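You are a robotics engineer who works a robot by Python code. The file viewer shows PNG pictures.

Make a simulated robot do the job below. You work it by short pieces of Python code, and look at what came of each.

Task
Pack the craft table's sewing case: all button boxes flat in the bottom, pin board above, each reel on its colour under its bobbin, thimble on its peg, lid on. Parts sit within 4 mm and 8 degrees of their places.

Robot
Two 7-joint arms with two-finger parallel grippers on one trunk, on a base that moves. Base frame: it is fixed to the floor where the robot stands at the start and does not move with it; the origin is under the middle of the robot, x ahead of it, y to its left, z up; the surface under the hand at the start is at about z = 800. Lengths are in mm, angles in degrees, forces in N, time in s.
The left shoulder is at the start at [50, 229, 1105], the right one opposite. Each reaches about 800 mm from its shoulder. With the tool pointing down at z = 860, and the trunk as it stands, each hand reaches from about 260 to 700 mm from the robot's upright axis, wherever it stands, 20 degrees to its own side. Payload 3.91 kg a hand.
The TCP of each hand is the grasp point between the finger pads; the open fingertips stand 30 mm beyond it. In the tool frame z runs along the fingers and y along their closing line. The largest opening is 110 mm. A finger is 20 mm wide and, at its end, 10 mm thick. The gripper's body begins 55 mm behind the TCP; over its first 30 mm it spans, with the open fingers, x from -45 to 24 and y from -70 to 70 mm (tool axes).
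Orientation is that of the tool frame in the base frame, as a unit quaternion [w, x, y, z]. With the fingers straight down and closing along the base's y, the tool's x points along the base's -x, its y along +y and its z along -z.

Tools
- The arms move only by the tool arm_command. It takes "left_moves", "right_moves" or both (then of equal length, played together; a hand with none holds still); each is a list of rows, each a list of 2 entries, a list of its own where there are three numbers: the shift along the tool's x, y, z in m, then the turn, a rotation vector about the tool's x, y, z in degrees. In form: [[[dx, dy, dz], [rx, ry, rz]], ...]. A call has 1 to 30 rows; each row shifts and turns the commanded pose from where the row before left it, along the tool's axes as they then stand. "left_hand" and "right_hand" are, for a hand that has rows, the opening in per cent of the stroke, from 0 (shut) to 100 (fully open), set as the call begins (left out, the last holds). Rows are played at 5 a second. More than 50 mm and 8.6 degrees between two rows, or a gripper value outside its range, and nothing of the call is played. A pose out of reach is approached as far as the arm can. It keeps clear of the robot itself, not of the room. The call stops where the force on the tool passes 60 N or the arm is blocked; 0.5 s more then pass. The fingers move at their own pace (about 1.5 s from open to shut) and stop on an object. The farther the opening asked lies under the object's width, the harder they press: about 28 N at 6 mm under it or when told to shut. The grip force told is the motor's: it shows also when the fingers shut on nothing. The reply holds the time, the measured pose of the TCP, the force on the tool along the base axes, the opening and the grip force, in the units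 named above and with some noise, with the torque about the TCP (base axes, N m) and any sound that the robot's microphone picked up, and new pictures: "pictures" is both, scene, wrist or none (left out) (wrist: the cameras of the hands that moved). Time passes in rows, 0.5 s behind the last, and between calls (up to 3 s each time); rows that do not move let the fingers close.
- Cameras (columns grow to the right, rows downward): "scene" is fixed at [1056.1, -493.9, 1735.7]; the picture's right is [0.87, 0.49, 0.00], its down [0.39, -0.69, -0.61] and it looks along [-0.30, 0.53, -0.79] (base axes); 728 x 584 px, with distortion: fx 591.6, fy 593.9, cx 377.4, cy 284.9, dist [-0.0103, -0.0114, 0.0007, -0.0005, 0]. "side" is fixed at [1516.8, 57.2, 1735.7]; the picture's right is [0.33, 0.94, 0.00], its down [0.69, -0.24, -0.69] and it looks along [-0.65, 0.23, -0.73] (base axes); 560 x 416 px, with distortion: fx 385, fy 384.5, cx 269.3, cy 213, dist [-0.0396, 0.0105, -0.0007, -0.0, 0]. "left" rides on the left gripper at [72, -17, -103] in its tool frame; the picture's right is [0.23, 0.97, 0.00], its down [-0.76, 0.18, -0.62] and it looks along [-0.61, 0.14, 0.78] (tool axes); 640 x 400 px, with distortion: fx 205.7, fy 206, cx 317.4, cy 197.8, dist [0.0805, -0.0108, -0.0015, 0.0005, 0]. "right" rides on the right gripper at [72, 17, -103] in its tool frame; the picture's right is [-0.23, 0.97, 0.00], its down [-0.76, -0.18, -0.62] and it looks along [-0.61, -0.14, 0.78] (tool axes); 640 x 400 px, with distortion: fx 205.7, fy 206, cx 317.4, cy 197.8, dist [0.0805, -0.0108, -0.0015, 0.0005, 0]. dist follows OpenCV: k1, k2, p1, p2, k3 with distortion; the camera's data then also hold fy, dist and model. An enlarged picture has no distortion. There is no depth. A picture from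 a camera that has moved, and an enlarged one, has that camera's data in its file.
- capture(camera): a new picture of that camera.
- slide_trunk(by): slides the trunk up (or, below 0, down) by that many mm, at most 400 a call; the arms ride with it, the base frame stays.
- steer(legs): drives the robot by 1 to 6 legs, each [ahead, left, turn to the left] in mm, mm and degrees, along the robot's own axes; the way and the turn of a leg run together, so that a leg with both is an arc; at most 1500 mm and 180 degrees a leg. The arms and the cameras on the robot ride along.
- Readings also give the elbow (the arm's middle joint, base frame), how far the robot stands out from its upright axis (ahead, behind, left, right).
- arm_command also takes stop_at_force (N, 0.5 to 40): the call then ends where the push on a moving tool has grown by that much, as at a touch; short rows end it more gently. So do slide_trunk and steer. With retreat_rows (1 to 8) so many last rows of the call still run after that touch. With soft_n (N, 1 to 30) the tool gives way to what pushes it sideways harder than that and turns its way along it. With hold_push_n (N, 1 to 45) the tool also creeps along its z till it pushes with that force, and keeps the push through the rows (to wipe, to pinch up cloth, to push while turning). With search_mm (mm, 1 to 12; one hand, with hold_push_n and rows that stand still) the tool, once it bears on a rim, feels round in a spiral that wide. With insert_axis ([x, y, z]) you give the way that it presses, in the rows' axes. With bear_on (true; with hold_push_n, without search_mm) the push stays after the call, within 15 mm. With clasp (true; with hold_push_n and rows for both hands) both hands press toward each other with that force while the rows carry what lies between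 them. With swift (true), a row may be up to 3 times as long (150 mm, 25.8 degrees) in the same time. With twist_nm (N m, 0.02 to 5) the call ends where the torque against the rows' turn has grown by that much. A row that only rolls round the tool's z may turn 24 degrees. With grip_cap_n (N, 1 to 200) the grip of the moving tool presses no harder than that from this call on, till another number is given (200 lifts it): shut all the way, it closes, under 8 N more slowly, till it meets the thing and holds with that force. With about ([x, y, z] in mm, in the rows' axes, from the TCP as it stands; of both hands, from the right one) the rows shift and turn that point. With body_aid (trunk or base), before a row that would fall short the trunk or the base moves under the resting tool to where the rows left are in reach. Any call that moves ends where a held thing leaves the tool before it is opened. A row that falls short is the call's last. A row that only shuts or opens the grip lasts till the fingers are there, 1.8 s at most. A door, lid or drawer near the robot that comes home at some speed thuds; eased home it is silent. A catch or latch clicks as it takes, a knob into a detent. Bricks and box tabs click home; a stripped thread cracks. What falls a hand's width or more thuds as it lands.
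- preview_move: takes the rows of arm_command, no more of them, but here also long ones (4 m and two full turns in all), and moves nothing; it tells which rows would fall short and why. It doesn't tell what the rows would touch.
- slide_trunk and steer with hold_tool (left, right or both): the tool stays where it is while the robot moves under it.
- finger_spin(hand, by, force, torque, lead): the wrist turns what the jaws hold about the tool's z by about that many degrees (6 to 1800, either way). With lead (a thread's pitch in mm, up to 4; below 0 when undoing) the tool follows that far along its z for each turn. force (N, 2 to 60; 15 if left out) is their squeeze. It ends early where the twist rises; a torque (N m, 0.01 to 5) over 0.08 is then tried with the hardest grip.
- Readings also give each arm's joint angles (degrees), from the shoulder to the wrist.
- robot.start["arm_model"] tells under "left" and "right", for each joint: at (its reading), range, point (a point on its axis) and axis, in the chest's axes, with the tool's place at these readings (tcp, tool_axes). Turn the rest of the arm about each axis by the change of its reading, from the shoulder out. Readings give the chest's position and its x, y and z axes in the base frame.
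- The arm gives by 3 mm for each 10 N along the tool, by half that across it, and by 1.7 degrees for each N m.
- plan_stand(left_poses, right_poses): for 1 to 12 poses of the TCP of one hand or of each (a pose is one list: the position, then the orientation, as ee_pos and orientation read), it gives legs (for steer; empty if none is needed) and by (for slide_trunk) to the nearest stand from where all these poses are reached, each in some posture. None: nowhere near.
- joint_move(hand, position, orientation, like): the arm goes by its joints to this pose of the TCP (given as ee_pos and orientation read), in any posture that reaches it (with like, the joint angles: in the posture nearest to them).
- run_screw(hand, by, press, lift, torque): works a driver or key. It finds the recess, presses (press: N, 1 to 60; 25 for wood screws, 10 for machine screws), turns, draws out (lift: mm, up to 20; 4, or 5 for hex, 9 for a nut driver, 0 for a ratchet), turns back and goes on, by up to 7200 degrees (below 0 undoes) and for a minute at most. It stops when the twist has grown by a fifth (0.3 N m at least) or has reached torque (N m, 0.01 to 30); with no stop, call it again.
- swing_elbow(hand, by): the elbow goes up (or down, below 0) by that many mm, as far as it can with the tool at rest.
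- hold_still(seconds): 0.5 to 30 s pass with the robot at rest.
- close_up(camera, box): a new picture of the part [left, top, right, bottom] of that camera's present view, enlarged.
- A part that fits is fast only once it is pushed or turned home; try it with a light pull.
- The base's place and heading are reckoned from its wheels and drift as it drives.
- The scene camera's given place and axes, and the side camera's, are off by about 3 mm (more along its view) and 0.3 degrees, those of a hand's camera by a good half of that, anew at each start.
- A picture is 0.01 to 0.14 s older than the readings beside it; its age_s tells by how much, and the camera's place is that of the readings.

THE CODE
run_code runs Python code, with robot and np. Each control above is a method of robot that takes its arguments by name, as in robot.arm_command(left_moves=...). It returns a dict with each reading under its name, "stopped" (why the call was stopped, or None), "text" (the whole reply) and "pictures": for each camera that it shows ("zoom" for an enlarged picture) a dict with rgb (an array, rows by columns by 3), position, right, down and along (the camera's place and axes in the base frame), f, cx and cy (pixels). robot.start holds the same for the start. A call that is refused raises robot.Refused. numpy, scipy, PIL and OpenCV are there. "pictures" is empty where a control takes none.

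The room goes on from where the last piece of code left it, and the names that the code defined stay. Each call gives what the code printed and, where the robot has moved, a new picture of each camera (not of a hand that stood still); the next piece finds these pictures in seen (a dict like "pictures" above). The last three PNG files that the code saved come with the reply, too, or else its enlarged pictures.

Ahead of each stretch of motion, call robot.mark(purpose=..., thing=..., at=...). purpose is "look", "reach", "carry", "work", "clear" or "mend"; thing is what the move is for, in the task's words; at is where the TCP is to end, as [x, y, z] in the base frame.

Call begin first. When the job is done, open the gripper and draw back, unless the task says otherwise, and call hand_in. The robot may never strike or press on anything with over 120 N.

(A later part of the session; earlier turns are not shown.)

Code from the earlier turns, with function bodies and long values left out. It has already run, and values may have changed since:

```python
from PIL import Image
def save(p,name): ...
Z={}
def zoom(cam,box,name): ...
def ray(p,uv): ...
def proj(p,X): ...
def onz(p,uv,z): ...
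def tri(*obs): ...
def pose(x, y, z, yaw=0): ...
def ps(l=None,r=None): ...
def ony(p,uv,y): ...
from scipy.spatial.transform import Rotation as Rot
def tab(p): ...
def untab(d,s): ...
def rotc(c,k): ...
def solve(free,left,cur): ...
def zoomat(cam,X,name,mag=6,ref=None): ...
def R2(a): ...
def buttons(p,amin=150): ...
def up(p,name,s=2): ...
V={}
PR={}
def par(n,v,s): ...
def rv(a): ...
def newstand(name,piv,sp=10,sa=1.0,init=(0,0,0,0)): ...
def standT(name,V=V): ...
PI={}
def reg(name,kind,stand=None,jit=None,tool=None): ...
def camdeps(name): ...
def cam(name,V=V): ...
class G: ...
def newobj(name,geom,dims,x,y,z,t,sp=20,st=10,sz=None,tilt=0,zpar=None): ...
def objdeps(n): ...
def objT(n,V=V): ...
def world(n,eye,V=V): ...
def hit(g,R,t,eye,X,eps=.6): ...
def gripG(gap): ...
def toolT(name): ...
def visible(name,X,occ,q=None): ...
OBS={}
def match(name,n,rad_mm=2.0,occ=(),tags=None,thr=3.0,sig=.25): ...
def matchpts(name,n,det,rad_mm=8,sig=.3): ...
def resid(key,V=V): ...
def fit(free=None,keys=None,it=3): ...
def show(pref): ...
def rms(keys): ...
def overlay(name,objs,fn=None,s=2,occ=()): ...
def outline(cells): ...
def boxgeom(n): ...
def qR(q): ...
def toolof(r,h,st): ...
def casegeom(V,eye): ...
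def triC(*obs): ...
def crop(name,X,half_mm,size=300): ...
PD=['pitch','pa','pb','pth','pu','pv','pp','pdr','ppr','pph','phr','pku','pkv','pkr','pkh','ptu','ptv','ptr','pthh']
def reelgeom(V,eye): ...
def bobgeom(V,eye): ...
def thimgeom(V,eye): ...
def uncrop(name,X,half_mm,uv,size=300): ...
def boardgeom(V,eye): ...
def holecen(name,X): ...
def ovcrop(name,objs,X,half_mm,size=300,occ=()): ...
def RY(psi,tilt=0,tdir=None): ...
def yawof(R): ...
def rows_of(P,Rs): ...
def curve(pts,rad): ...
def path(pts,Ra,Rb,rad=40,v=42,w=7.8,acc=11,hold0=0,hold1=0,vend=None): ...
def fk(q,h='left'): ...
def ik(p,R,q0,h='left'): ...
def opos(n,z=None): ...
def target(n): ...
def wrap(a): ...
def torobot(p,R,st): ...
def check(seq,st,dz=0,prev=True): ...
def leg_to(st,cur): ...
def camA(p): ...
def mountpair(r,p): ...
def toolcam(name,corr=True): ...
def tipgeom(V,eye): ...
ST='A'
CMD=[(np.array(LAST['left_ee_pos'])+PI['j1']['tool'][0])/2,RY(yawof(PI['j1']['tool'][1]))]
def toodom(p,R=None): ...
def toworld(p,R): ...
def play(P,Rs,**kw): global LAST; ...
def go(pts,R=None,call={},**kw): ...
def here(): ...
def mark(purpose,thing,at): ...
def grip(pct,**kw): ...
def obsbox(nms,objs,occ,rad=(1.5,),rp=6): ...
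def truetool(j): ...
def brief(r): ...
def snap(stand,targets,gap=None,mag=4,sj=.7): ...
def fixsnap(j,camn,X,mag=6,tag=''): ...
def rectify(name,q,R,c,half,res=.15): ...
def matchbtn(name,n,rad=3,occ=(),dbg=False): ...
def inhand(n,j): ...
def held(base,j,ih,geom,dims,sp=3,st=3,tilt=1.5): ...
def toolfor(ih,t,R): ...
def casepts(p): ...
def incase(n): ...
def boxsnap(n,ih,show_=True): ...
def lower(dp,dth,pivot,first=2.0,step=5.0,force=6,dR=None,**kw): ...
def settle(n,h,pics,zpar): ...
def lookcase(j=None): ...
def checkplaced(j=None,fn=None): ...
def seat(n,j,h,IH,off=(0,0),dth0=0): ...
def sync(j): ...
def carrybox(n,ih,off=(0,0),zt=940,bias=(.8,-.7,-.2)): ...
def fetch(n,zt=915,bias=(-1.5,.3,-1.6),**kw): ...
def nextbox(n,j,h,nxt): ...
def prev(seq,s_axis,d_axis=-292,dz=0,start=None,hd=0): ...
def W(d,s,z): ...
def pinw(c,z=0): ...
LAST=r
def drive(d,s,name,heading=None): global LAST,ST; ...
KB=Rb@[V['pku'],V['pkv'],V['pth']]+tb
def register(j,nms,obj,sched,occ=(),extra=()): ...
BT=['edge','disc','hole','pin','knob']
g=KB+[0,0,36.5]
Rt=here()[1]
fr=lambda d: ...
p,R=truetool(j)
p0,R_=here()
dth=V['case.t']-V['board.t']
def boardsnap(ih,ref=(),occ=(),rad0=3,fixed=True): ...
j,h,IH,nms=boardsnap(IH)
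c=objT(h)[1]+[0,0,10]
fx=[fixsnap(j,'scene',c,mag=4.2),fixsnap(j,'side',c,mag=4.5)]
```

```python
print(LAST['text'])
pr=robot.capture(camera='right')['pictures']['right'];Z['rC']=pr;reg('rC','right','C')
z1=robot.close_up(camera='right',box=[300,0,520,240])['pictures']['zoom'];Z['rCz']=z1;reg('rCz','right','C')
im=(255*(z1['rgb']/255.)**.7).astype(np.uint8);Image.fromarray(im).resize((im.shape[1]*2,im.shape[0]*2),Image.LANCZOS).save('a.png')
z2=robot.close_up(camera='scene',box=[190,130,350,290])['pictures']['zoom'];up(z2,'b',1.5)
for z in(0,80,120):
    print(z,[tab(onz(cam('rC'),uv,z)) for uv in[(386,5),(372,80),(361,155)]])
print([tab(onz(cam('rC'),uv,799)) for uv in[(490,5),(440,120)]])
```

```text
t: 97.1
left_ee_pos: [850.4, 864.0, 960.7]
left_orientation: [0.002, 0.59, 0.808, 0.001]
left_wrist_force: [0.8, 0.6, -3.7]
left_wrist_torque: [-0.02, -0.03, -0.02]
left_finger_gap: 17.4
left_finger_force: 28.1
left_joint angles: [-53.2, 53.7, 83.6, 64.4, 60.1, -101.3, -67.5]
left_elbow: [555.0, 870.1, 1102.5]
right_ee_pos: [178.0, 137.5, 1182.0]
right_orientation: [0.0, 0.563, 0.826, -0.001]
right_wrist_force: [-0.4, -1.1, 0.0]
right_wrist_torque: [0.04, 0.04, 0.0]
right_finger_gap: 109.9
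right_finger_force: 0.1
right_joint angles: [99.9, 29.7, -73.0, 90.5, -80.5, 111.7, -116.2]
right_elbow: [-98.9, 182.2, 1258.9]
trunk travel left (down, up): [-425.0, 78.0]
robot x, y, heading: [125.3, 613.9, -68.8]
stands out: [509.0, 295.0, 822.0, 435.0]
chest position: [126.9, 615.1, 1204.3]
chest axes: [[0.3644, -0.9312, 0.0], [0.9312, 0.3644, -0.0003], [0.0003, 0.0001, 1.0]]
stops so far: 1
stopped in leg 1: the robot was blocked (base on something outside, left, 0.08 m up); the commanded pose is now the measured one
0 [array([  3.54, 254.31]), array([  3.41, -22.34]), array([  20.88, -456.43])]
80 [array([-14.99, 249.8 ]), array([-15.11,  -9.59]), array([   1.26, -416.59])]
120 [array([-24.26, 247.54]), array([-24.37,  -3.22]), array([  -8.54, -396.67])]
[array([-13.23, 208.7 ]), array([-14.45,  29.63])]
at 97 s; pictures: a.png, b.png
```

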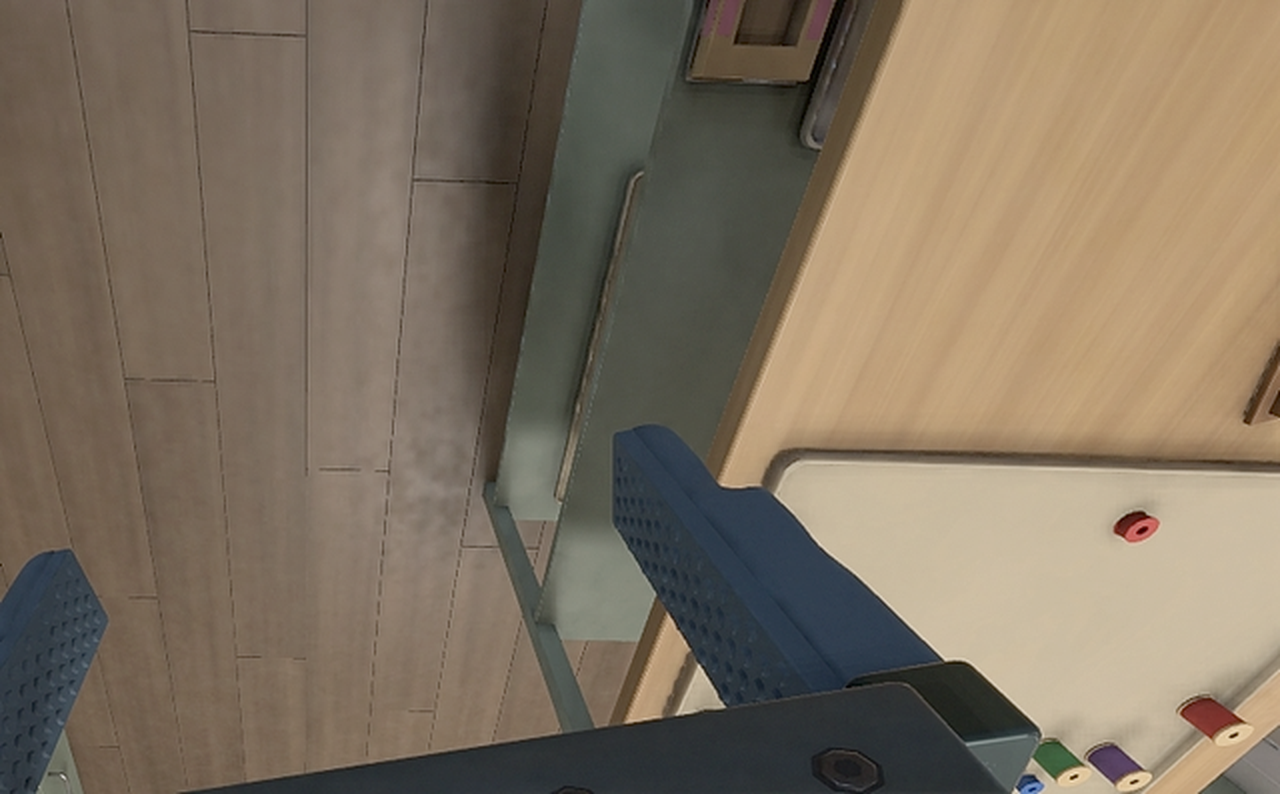

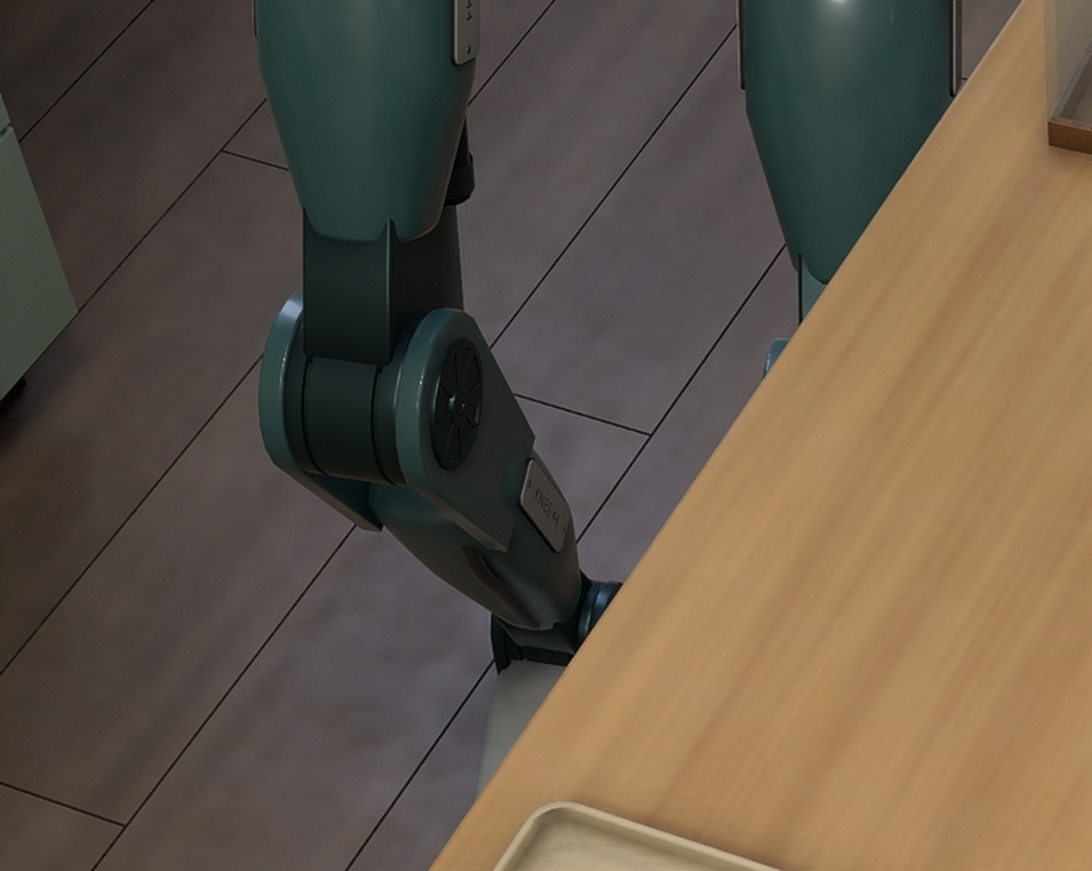

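```python
a=onz(cam('sc0'),(124,474),799);b=onz(cam('sc0'),(422,35),799);print(tab(a),tab(b))
for uv in[(270,259),(330,171),(200,362)]: print(tab(onz(cam('sc0'),uv,799)))
for z in(40,60,80): print(z,[tab(onz(cam('rCz'),np.array(uv)/2,z)) for uv in[(580,5),(540,250),(497,498)]])
fr=lambda d:d.startswith('C.')
# the stand from the held board as the fixed cameras see it
for rad,tags in[(3,['disc','edge']),(1.5,BT),(1,BT)]:
    for nm in fx: match(nm,h,rad,tags=tags,thr=5)
    fit(lambda d:d.startswith(h+'.') or d.startswith('C.'),[k for k in OBS if k[1]==h],it=2)
show(['C.',h]);IH=inhand(h,j);print(IH[1]);Rs_,ts_=standT('C');print('axis',tab(Rs_@np.array(LAST['chest position'])+ts_))
R=RY(-64)
s=[('board hi',casepts([12,-5,160]),RY(-72)),('board',casepts([12,-5,85]),RY(-72))]
for c,Rg,Rp in(('green',R,R),('red',RY(-25,14),RY(-58,14)),('purple',RY(-35,14),RY(-58,14))):
    s+=[(c,opos('reel_'+c,848),Rg),('pin hi',pinw(c,115),Rp),('pin',pinw(c,44),Rp)]
prev(s,-70,-303,0)
s=[('board',casepts([12,-5,85]),R),('bb',opos('bob_blue',836),R),('via',W(330,-100,950),R),('pin hi',pinw('blue',105),R),('pin',pinw('blue',70),R),('thimble',opos('thimble',840),R),('peg hi',casepts([55,40,145]),R),('peg',casepts([55,40,85]),R)]
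prev(s,-70,-303,0)
```

```text
[  -6.62 -454.3 ] [ -5.79 974.6 ]
[-5.57 34.99]
[ -4.84 327.1 ]
[  -6.06 -229.88]
40 [array([ 13.88, 265.49]), array([ 20.48, -15.2 ]), array([  25.54, -432.8 ])]
60 [array([  8.93, 264.15]), array([ 15.42, -12.02]), array([  20.4, -422.9])]
80 [array([  3.98, 262.8 ]), array([10.37, -8.85]), array([  15.27, -413.  ])]
C.x=-1.16(0.19) C.y=-9.33(0.55) C.z=-1.41(0.09) C.t=0.09(0.04) board@j35.x=835.06(0.04) board@j35.y=856.61(0.09) board@j35.t=26.15(0.02) board@j35.z=916.24(0.07) board@j35.a=-0.10(0.03) board@j35.b=-0.20(0.03)
[  4.65 -12.72  44.17]
axis [-286.46  587.14]
['board hi', 'board', 'green', 'pin hi', 'pin', 'red', 'pin hi', 'pin', 'purple', 'pin hi', 'pin'] -> every row is in reach
['board', 'bb', 'via', 'pin hi', 'pin', 'thimble', 'peg hi', 'peg'] -> every row is in reach
at 97 s; pictures: scene, side
```

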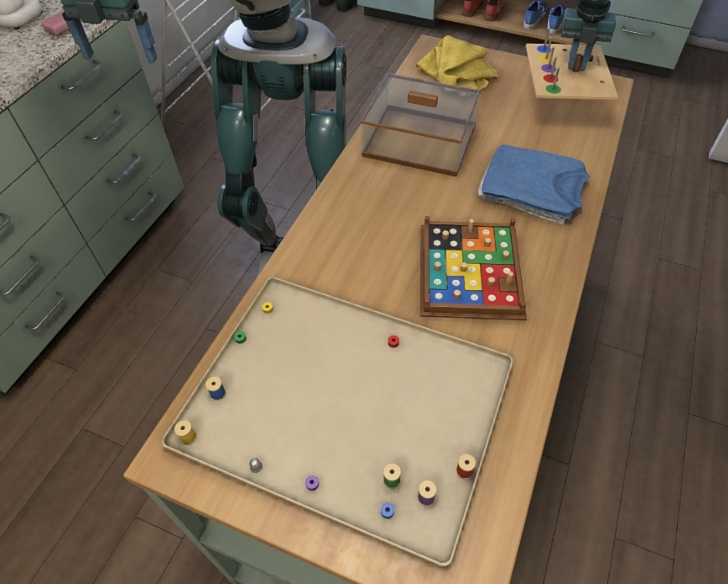

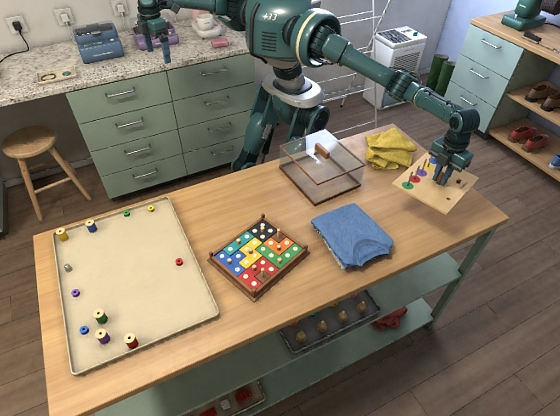

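```python
CMD[1]=Rot.from_matrix([PI[j]['tool'][1],qR(LAST['left_orientation'])]).mean().as_matrix();sync(j)
def drive(pts,name):
    global LAST,ST
    Rs,ts=standT(ST);c=(Rs@np.array([*LAST['chest position'][:2],0])+ts)[:2];c0=np.array(LAST['chest position'],float)
    A0=np.array(LAST['chest axes']);hw=np.degrees(np.arctan2(A0[0][1],A0[0][0]))+V[ST+'.t'];legs=[]
    for d,s in pts:
        n=untab(d,s);legs.append(leg_to((*n,hw),(*c,hw)));c=n
    print('legs',legs)
    r=robot.steer(legs=legs);LAST=r;c1=np.array(r['chest position'],float);A1=np.array(r['chest axes'])
    dh=np.degrees(np.arctan2(A1[0][1],A1[0][0])-np.arctan2(A0[0][1],A0[0][0]));Rd=rv([0,0,dh])
    pc=Rd@(CMD[0]-c0)+c1;pc[2]=CMD[0][2];CMD[:]=[(pc+np.array(r['left_ee_pos']))/2,Rd@CMD[1]]
    off=Rs@np.array([c1[0],c1[1],0])+ts-[c1[0],c1[1],0]
    newstand(name,c1,12,1.0,init=(off[0],off[1],V[ST+'.z'],V[ST+'.t']));ST=name
    brief(r);print(r['chest position'],r['robot x, y, heading'],tab(c1+off));return r
mark('carry','pin board',casepts([V['pku'],V['pkv'],V['czp']+V['pth']+37]))
r=drive([(-310,510),(-306,-60)],'D')
j,h,IH,nms=boardsnap(IH)
c=objT(h)[1]+[0,0,10]
fx=[fixsnap(j,'scene',c,mag=3.2),fixsnap(j,'side',c,mag=3.6)]
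overlay(fx[0],[h],'a',s=1.6);overlay(fx[1],[h],'b',s=2)
```

```text
sync [-0.85  0.59  0.24] [-0.08  0.08  0.01]
legs [[68.55848149173583, -42.47561048463808, 0.0], [552.0923413319505, -141.80989613776944, 0.0]]
t 101.2 stopped None pos [904.6, 202.0, 961.8] cmd [904.65 202.19 961.82] yaw -73.33 -73.31 F [-0.6, 0.4, -2.6] T [-0.03, -0.08, 0.0] gap 17.4 27.4 q [-53.2, 53.7, 83.6, 64.3, 60.1, -101.3, -67.5] elb [605.8, 214.8, 1099.4]
   !! ['stops so far: 1']
[177.1, -33.7, 1204.8] [176.2, -33.7, -69.6] [-310.75  -63.15]
in hand [  4.65 -12.7   44.14] [ 0.06 -0.11 -0.02]
board@j36.x=891.10(0.03) board@j36.y=195.07(0.04) board@j36.t=25.23(0.04) board@j36.z=915.41(0.07) board@j36.a=-0.19(0.08) board@j36.b=-0.21(0.05)
j36_0/board@j36/e:148:0.13 j36_1/board@j36/e:83:0.07 j36_2/board@j36/e:38:0.08
at 101 s; pictures: scene, right, left, side, a.png, b.png
```

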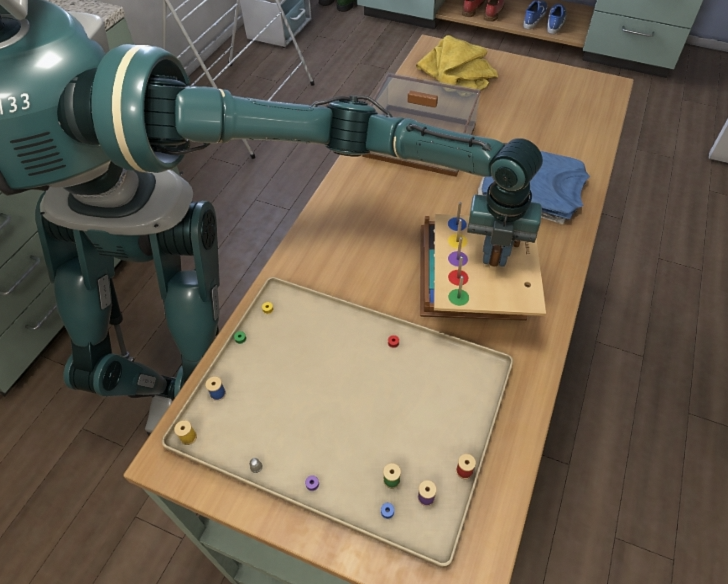

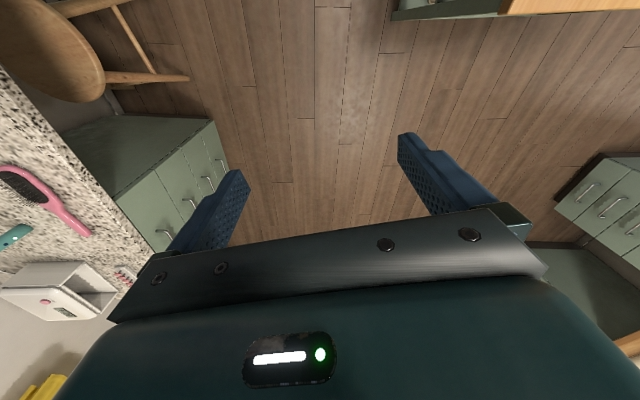

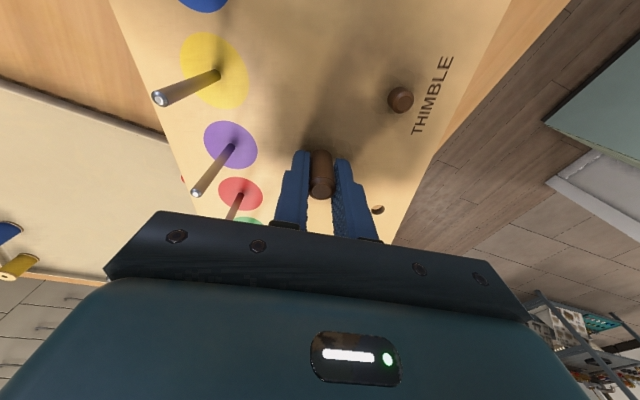

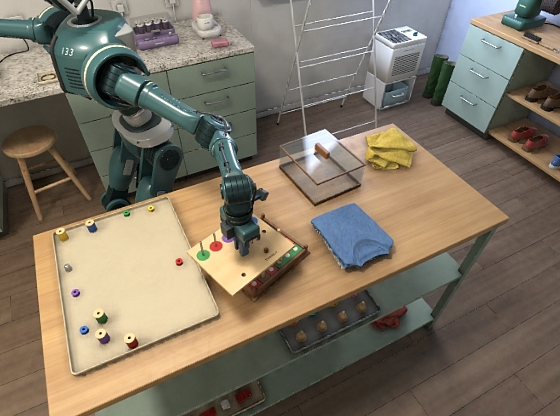

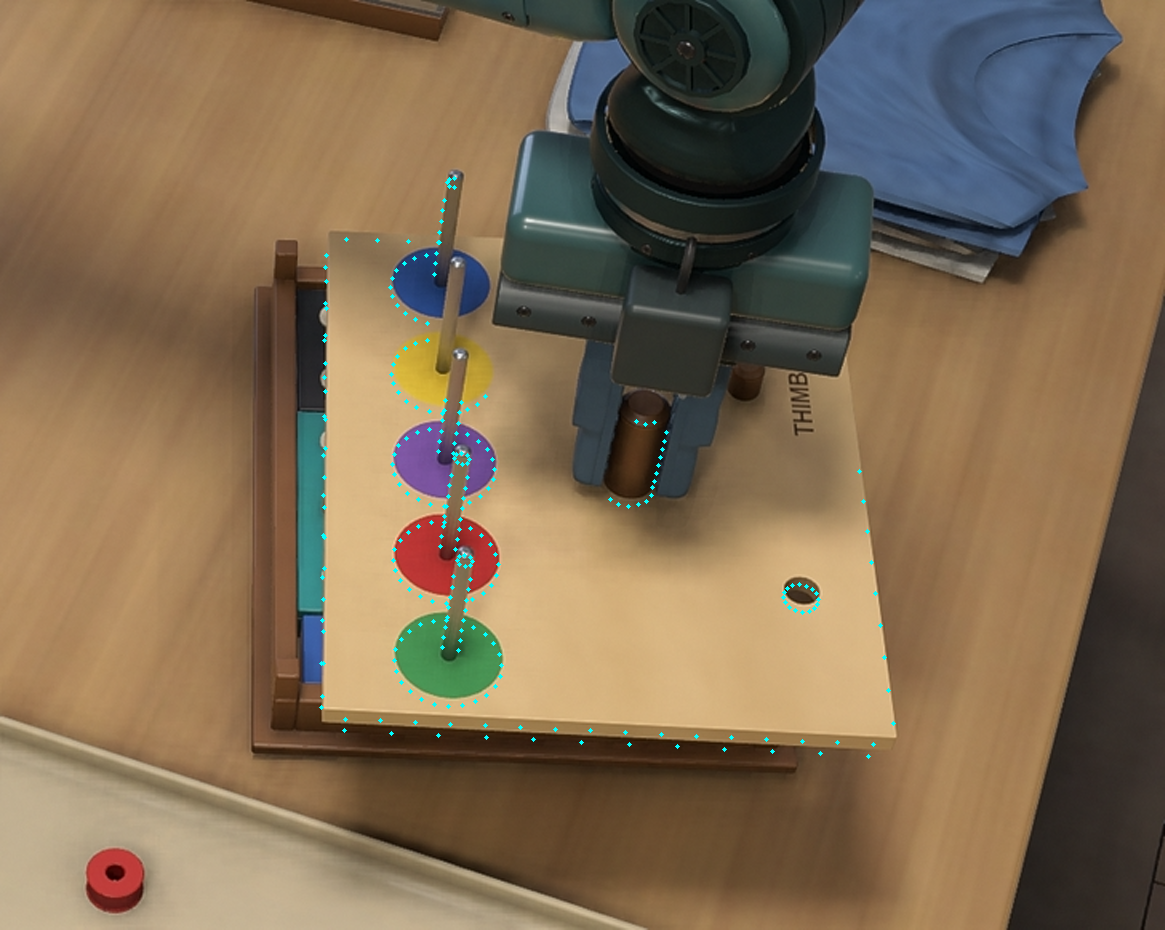

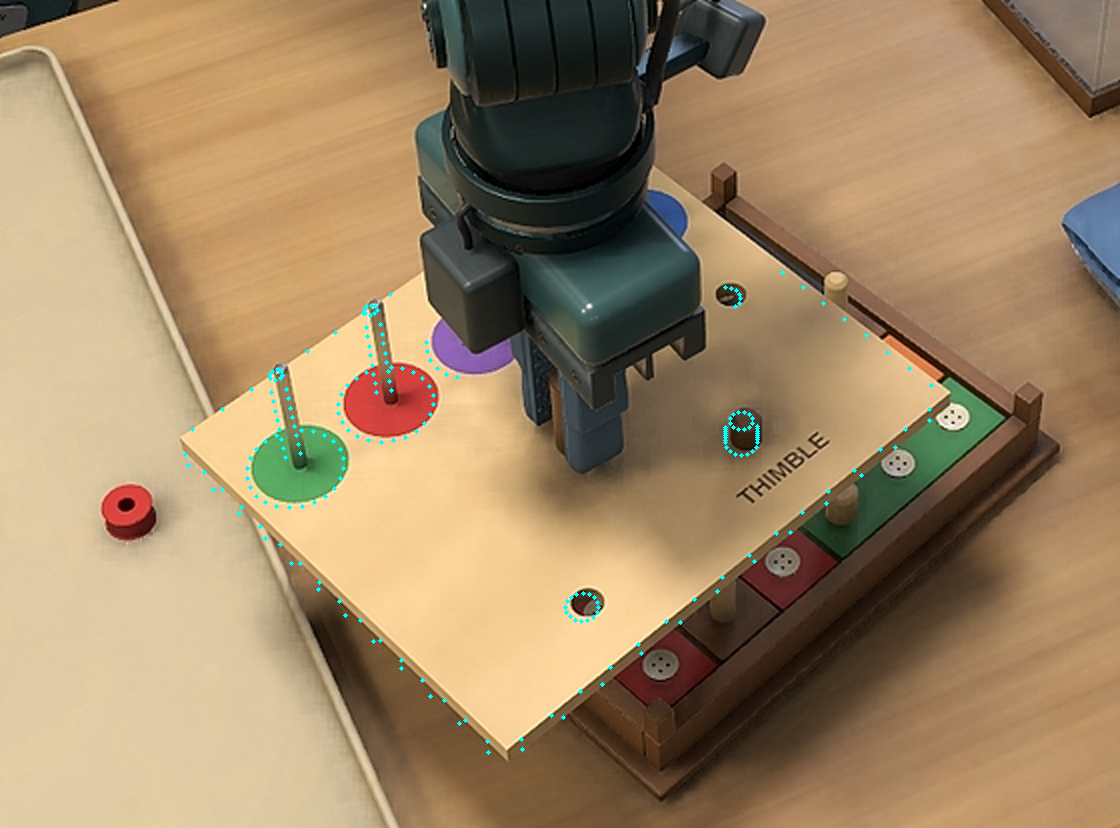

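```python
def boardfix(j,h,nms,fx,rads=(4,2.5),stand=False):
    fr=lambda d:d.startswith(h+'.') or d.startswith(j+'.') or (stand and d.startswith(ST+'.'))
    for rad,tags in[(r_,['disc','hole']) for r_ in rads]+[(1.2,BT),(.9,BT)]:
        for nm in fx: match(nm,h,rad,tags=tags,thr=5,sig=max(.25,rad/4))
        fit(fr,[k for k in OBS if k[1]==h],it=3)
    R,t=objT(h);Rc,tc=objT('case');p=V['pitch']
    print('board rel case',Rc.T@(t-tc)-[0,0,V['czp']],'dth',round(wrap(V[h+'.t']-V['case.t']),2),'tilt',round(V[h+'.a'],2),round(V[h+'.b'],2),'holes',[Rc.T@(R@[u*p,v*p,0]+t-tc)-[u*p,v*p,V['czd']] for u,v in((0,2.5),(2,-1.5))])
    rms([k for k in OBS if k[1]==h]);return inhand(h,j)
IH=boardfix(j,h,nms,fx,rads=(6,4,2.5),stand=True);show(['D.',j+'.']);sync(j)
Rs_,ts_=standT(ST);print('axis',tab(Rs_@np.array(LAST['chest position'])+ts_))
pT,RT=toolfor(IH,casepts([0,0,V['czd']+4.5]),objT('case')[0])
r=go([pT+[0,0,25],pT],RT,rad=25,hold1=15,v=36,acc=8)
j,h,IH,nms=boardsnap(IH);c=objT(h)[1]+[0,0,10]
fx=[fixsnap(j,'scene',c+[10,-20,0],mag=4.5),fixsnap(j,'side',c,mag=4.6)]
IH=boardfix(j,h,nms,fx,rads=(2.5,))
overlay(fx[0],[h,'case'],'a',s=1.6);overlay(fx[1],[h,'case'],'b',s=2)
```

```text
board rel case [ 11.96 -75.65  75.62] dth -1.07 tilt -0.17 -0.21 holes [array([ 13.55, -75.67,  56.9 ]), array([ 11.  , -76.91,  57.61])]
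j36_0/board@j36/e:148:0.13 j36_1/board@j36/e:83:0.07 j36_2/board@j36/e:38:0.08 j36_scene/board@j36/e:207:0.05 j36_side/board@j36/e:180:0.10
D.x=-1.66(0.79) D.y=-6.02(1.37) D.z=0.04(0.58) D.t=-0.03(0.09) j36.x=-0.01(0.70) j36.y=0.01(0.70) j36.z=0.71(0.57) j36.a=0.01(0.06) j36.b=0.00(0.06) j36.c=-0.00(0.08)
sync [ 0.76  0.82 -0.94] [-0.03  0.04  0.11]
axis [-311.84  -59.76]
t 103.2 stopped None pos [862.0, 263.9, 909.6] cmd [861.45 265.72 908.07] yaw -72.5 -72.14 F [0.3, -0.5, -2.8] T [-0.02, -0.02, 0.02] gap 17.4 28.2 q [-53.8, 43.4, 83.7, 65.2, 58.3, -96.4, -74.4] elb [561.7, 237.6, 1078.6]
   !! ['stops so far: 1']
in hand [  4.67 -12.72  44.25] [ 0.02  0.04 -0.04]
board@j37.x=845.80(0.03) board@j37.y=258.92(0.04) board@j37.t=26.00(0.04) board@j37.z=864.72(0.07) board@j37.a=-0.04(0.09) board@j37.b=0.30(0.05)
j37_0/board@j37/e:152:0.11 j37_1/board@j37/e:78:0.06 j37_2/board@j37/e:32:0.13
board rel case [-0.26 -0.62 22.73] dth -0.14 tilt 0.0 0.26 holes [array([-0.06, -0.62,  4.54]), array([-0.38, -0.79,  3.99])]
j37_0/board@j37/e:152:0.12 j37_1/board@j37/e:78:0.07 j37_2/board@j37/e:32:0.13 j37_scene/board@j37/e:203:0.05 j37_side/board@j37/e:173:0.09
at 103 s; pictures: scene, left, side, a.png, b.png
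```

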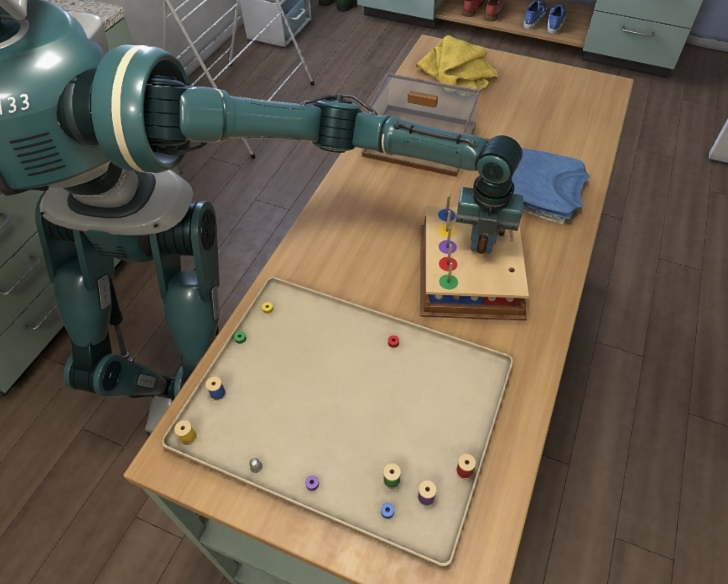

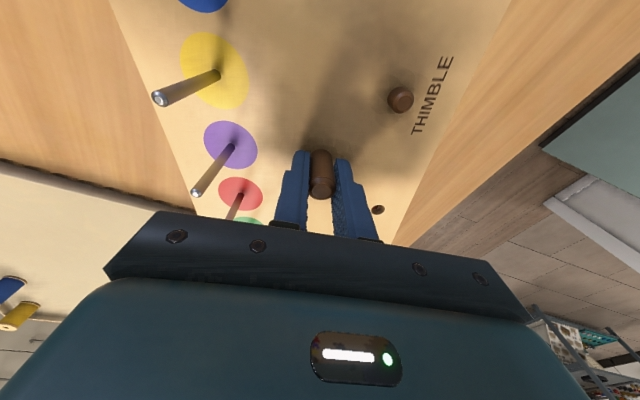

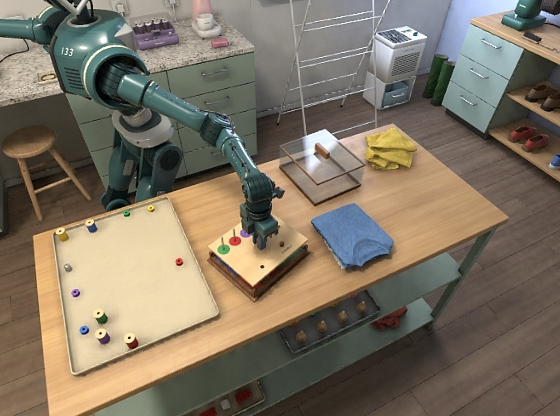

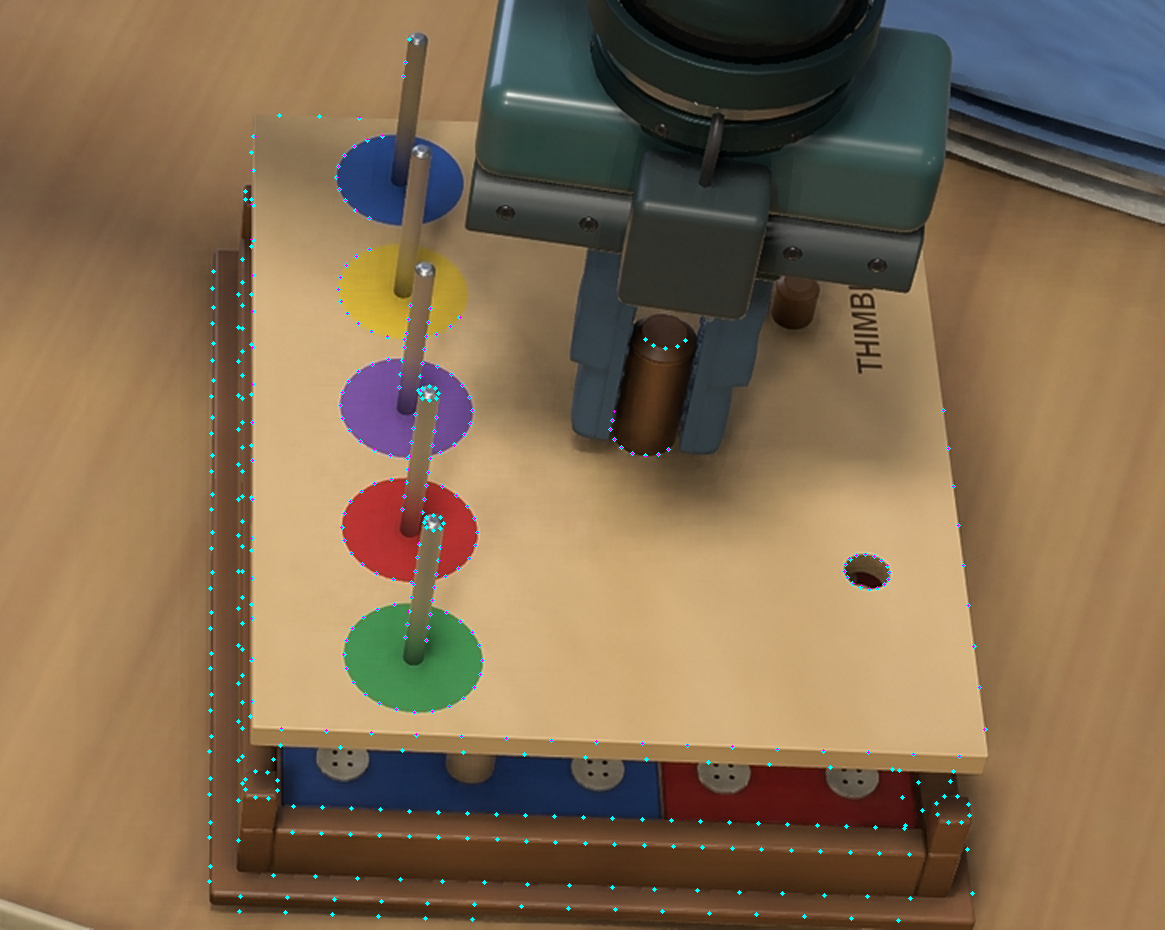

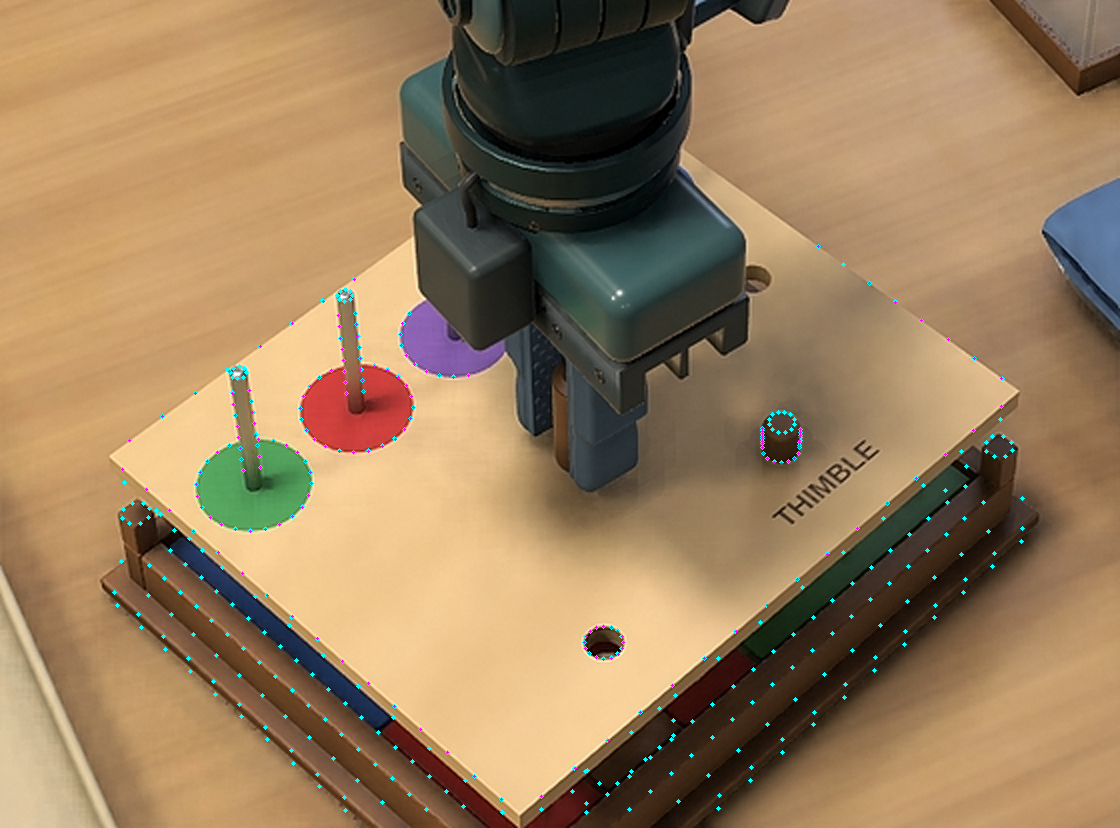

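```python
sync(j);R,t=objT(h);T=casepts([0,0,V['czp']]);e=T-t
r=lower(np.array([.85*e[0],.85*e[1],e[2]-.5]),wrap(V['case.t']-V[h+'.t']),t,force=7,step=4)
j,h,IH,nms=boardsnap(IH);c=objT(h)[1]+[0,0,10]
fx=[fixsnap(j,'scene',c+[10,-20,0],mag=4.5),fixsnap(j,'side',c,mag=4.6)]
IH=boardfix(j,h,nms,fx,rads=(2.5,))
overlay(fx[0],[h,'case'],'a',s=1.6);up(Z[fx[1]],'b',2)
```

```text
sync [ 0.27 -0.7  -0.06] [-0.05  0.24 -0.19]
t 105.1 stopped None pos [861.8, 264.4, 888.3] cmd [861.68 265.63 884.78] yaw -72.02 -72.0 F [0.5, -0.9, 1.4] T [-0.17, 0.12, -0.04] gap 17.4 28.1 q [-51.8, 42.9, 81.1, 63.4, 57.4, -93.6, -74.7] elb [562.6, 233.3, 1070.3]
   !! ['stops so far: 1']
in hand [  4.65 -12.73  44.25] [ 0.02 -0.04 -0.03]
board@j38.x=845.73(0.03) board@j38.y=258.69(0.04) board@j38.t=26.61(0.04) board@j38.z=842.00(0.07) board@j38.a=-0.08(0.08) board@j38.b=0.07(0.05)
j38_0/board@j38/e:148:0.14 j38_1/board@j38/e:77:0.07 j38_2/board@j38/e:35:0.18
board rel case [ 0.   -0.85  1.53] dth 0.41 tilt -0.04 0.02 holes [array([ -0.61,  -0.85, -16.88]), array([  0.37,  -0.36, -16.85])]
j38_0/board@j38/e:148:0.14 j38_1/board@j38/e:77:0.07 j38_2/board@j38/e:35:0.18 j38_scene/board@j38/e:204:0.03 j38_side/board@j38/e:170:0.09
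at 105 s; pictures: scene, left, side, a.png, b.png
```

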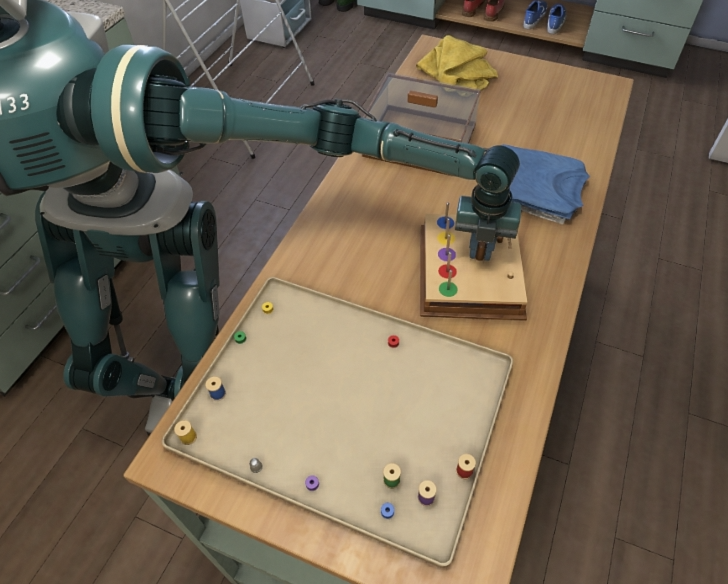

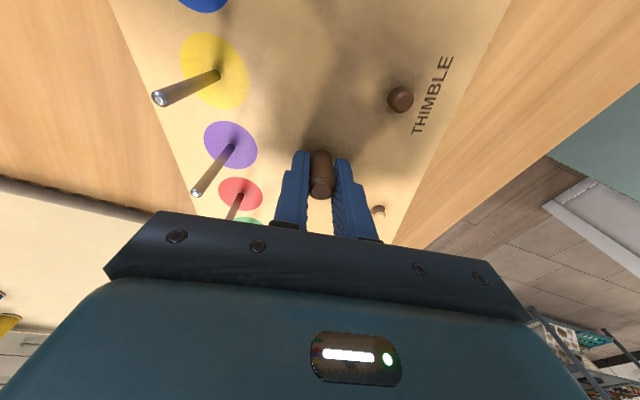

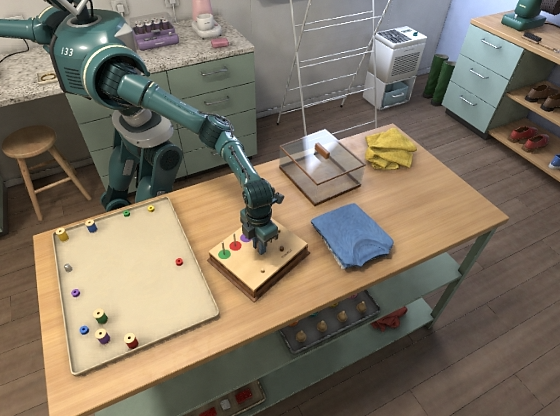

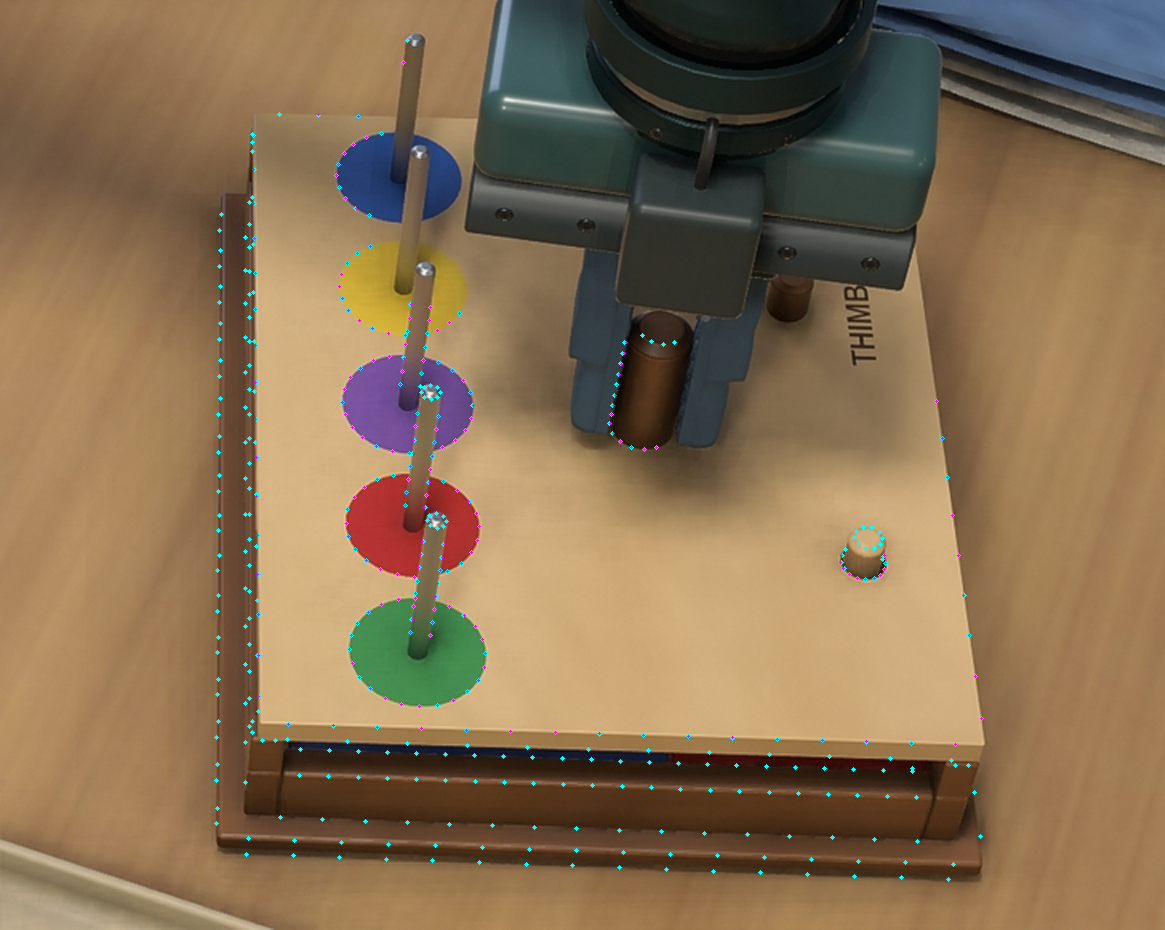

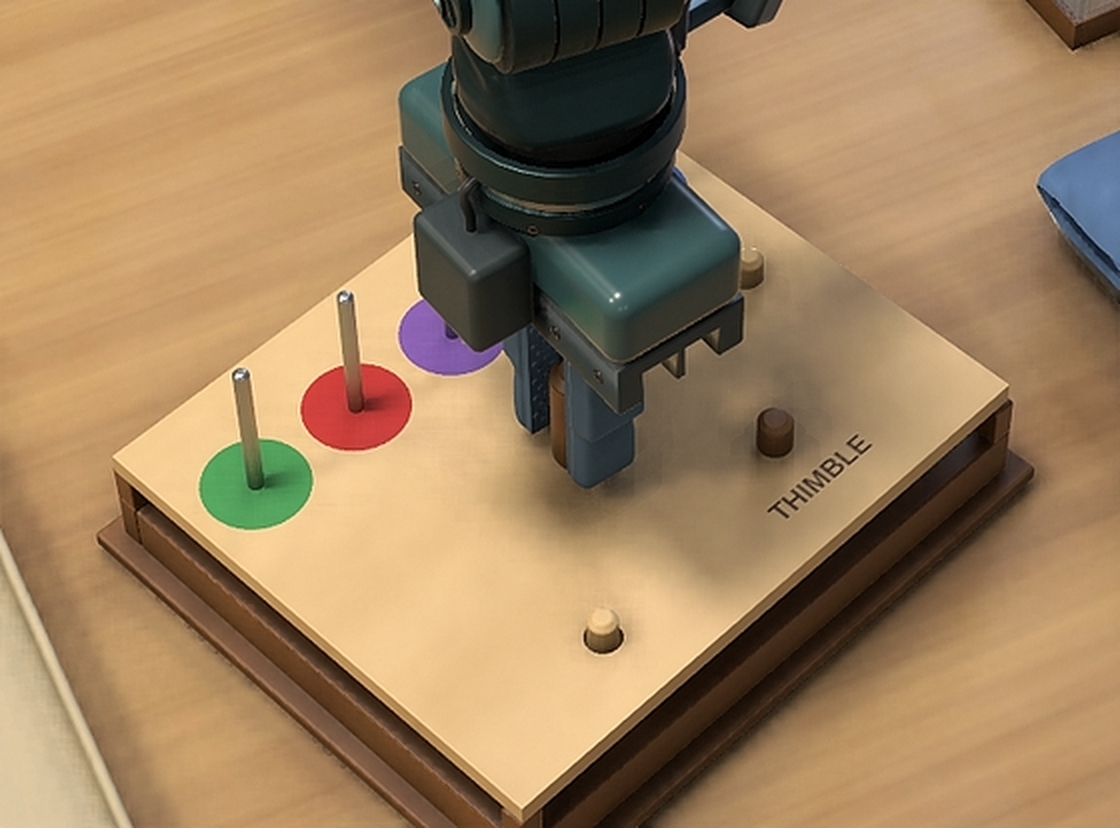

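```python
sync(j);mark('clear','pin board',here()[0]+[0,0,60]);grip(38)
def brief(r):
    R=qR(r['left_orientation'])
    print('t',r['t'],'stopped',r['stopped'],'pos',r['left_ee_pos'],'cmd',CMD[0],'yaw',round(yawof(R),2),round(yawof(CMD[1]),2),'F',r['left_wrist_force'],'T',r['left_wrist_torque'],'gap',r['left_finger_gap'],r['left_finger_force'],'q',r['left_joint angles'],'elb',r['left_elbow'])
    extra=[l for l in r['text'].split('\n') if not any(l.startswith(k) for k in('t:','left_','right_','trunk travel','robot x','stands out','chest','left joints allow','stops so far'))]
    if extra: print('   !!',extra)
def prevw(seq):
    P=[CMD[0]];Rs=[CMD[1]]
    for nm,p,R in seq:
        a,b=toodom(p,R);P.append(a);Rs.append(b)
    o=robot.preview_move(left_moves=rows_of(P,Rs));print([s[0] for s in seq],'->',o['text'])
R=RY(-64)
for n,Rg,Rp,z in(('reel_green',RY(-50),R,850),('reel_red',RY(-20,15),RY(-55,15),850),('reel_purple',RY(-30,15),RY(-55,15),850),('reel_yellow',R,R,850),('reel_blue',R,R,850),('bob_red',R,R,836),('bob_purple',R,R,836),('bob_blue',R,R,836),('bob_green',RY(-83),R,836),('bob_yellow',R,R,836)):
    c=n.split('_')[1];g=opos(n,z)
    prevw([('up',here()[0]+[0,0,65],R),('via',W(300,-40,945),R),('over',g+[0,0,60],Rg),(n,g,Rg),('over',g+[0,0,60],Rg),('via',W(280,-40,965),Rp),('hi',pinw(c,120),Rp),('pin',pinw(c,46),Rp)])
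```

```text
sync [ 0.19 -0.54  2.08] [-0.06  0.01  0.19]
t 106.9 stopped None pos [861.0, 263.3, 888.4] cmd [861.87 265.09 886.86] yaw -72.02 -72.0 F [0.6, -0.5, -0.3] T [-0.01, 0.02, -0.01] gap 41.5 0.1 q [-51.8, 43.1, 81.0, 63.3, 57.5, -93.6, -74.7] elb [562.5, 232.3, 1070.6]
   !! ['stops so far: 1']
['up', 'via', 'over', 'reel_green', 'over', 'via', 'hi', 'pin'] -> every row is in reach
['up', 'via', 'over', 'reel_red', 'over', 'via', 'hi', 'pin'] -> every row is in reach
['up', 'via', 'over', 'reel_purple', 'over', 'via', 'hi', 'pin'] -> every row is in reach
['up', 'via', 'over', 'reel_yellow', 'over', 'via', 'hi', 'pin'] -> every row is in reach
['up', 'via', 'over', 'reel_blue', 'over', 'via', 'hi', 'pin'] -> every row is in reach
['up', 'via', 'over', 'bob_red', 'over', 'via', 'hi', 'pin'] -> every row is in reach
['up', 'via', 'over', 'bob_purple', 'over', 'via', 'hi', 'pin'] -> every row is in reach
['up', 'via', 'over', 'bob_blue', 'over', 'via', 'hi', 'pin'] -> every row is in reach
['up', 'via', 'over', 'bob_green', 'over', 'via', 'hi', 'pin'] -> left hand would fall short: row 3, 4, 5, 6 (row 3: joint 4 at its end (1 is at the shoulder); short by 76.0 mm and 5.0 degrees; another posture of the arm reaches the last pose; with body_aid the robot looks for a place from which the rows are in reach)
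['up', 'via', 'over', 'bob_yellow', 'over', 'via', 'hi', 'pin'] -> left hand would fall short: row 3, 4, 5, 6 (row 3: joint 4 at its end (1 is at the shoulder); short by 70.0 mm and 0.0 degrees; another posture of the arm reaches the last pose; with body_aid the robot looks for a place from which the rows are in reach)
at 107 s; pictures: scene, left, side
```

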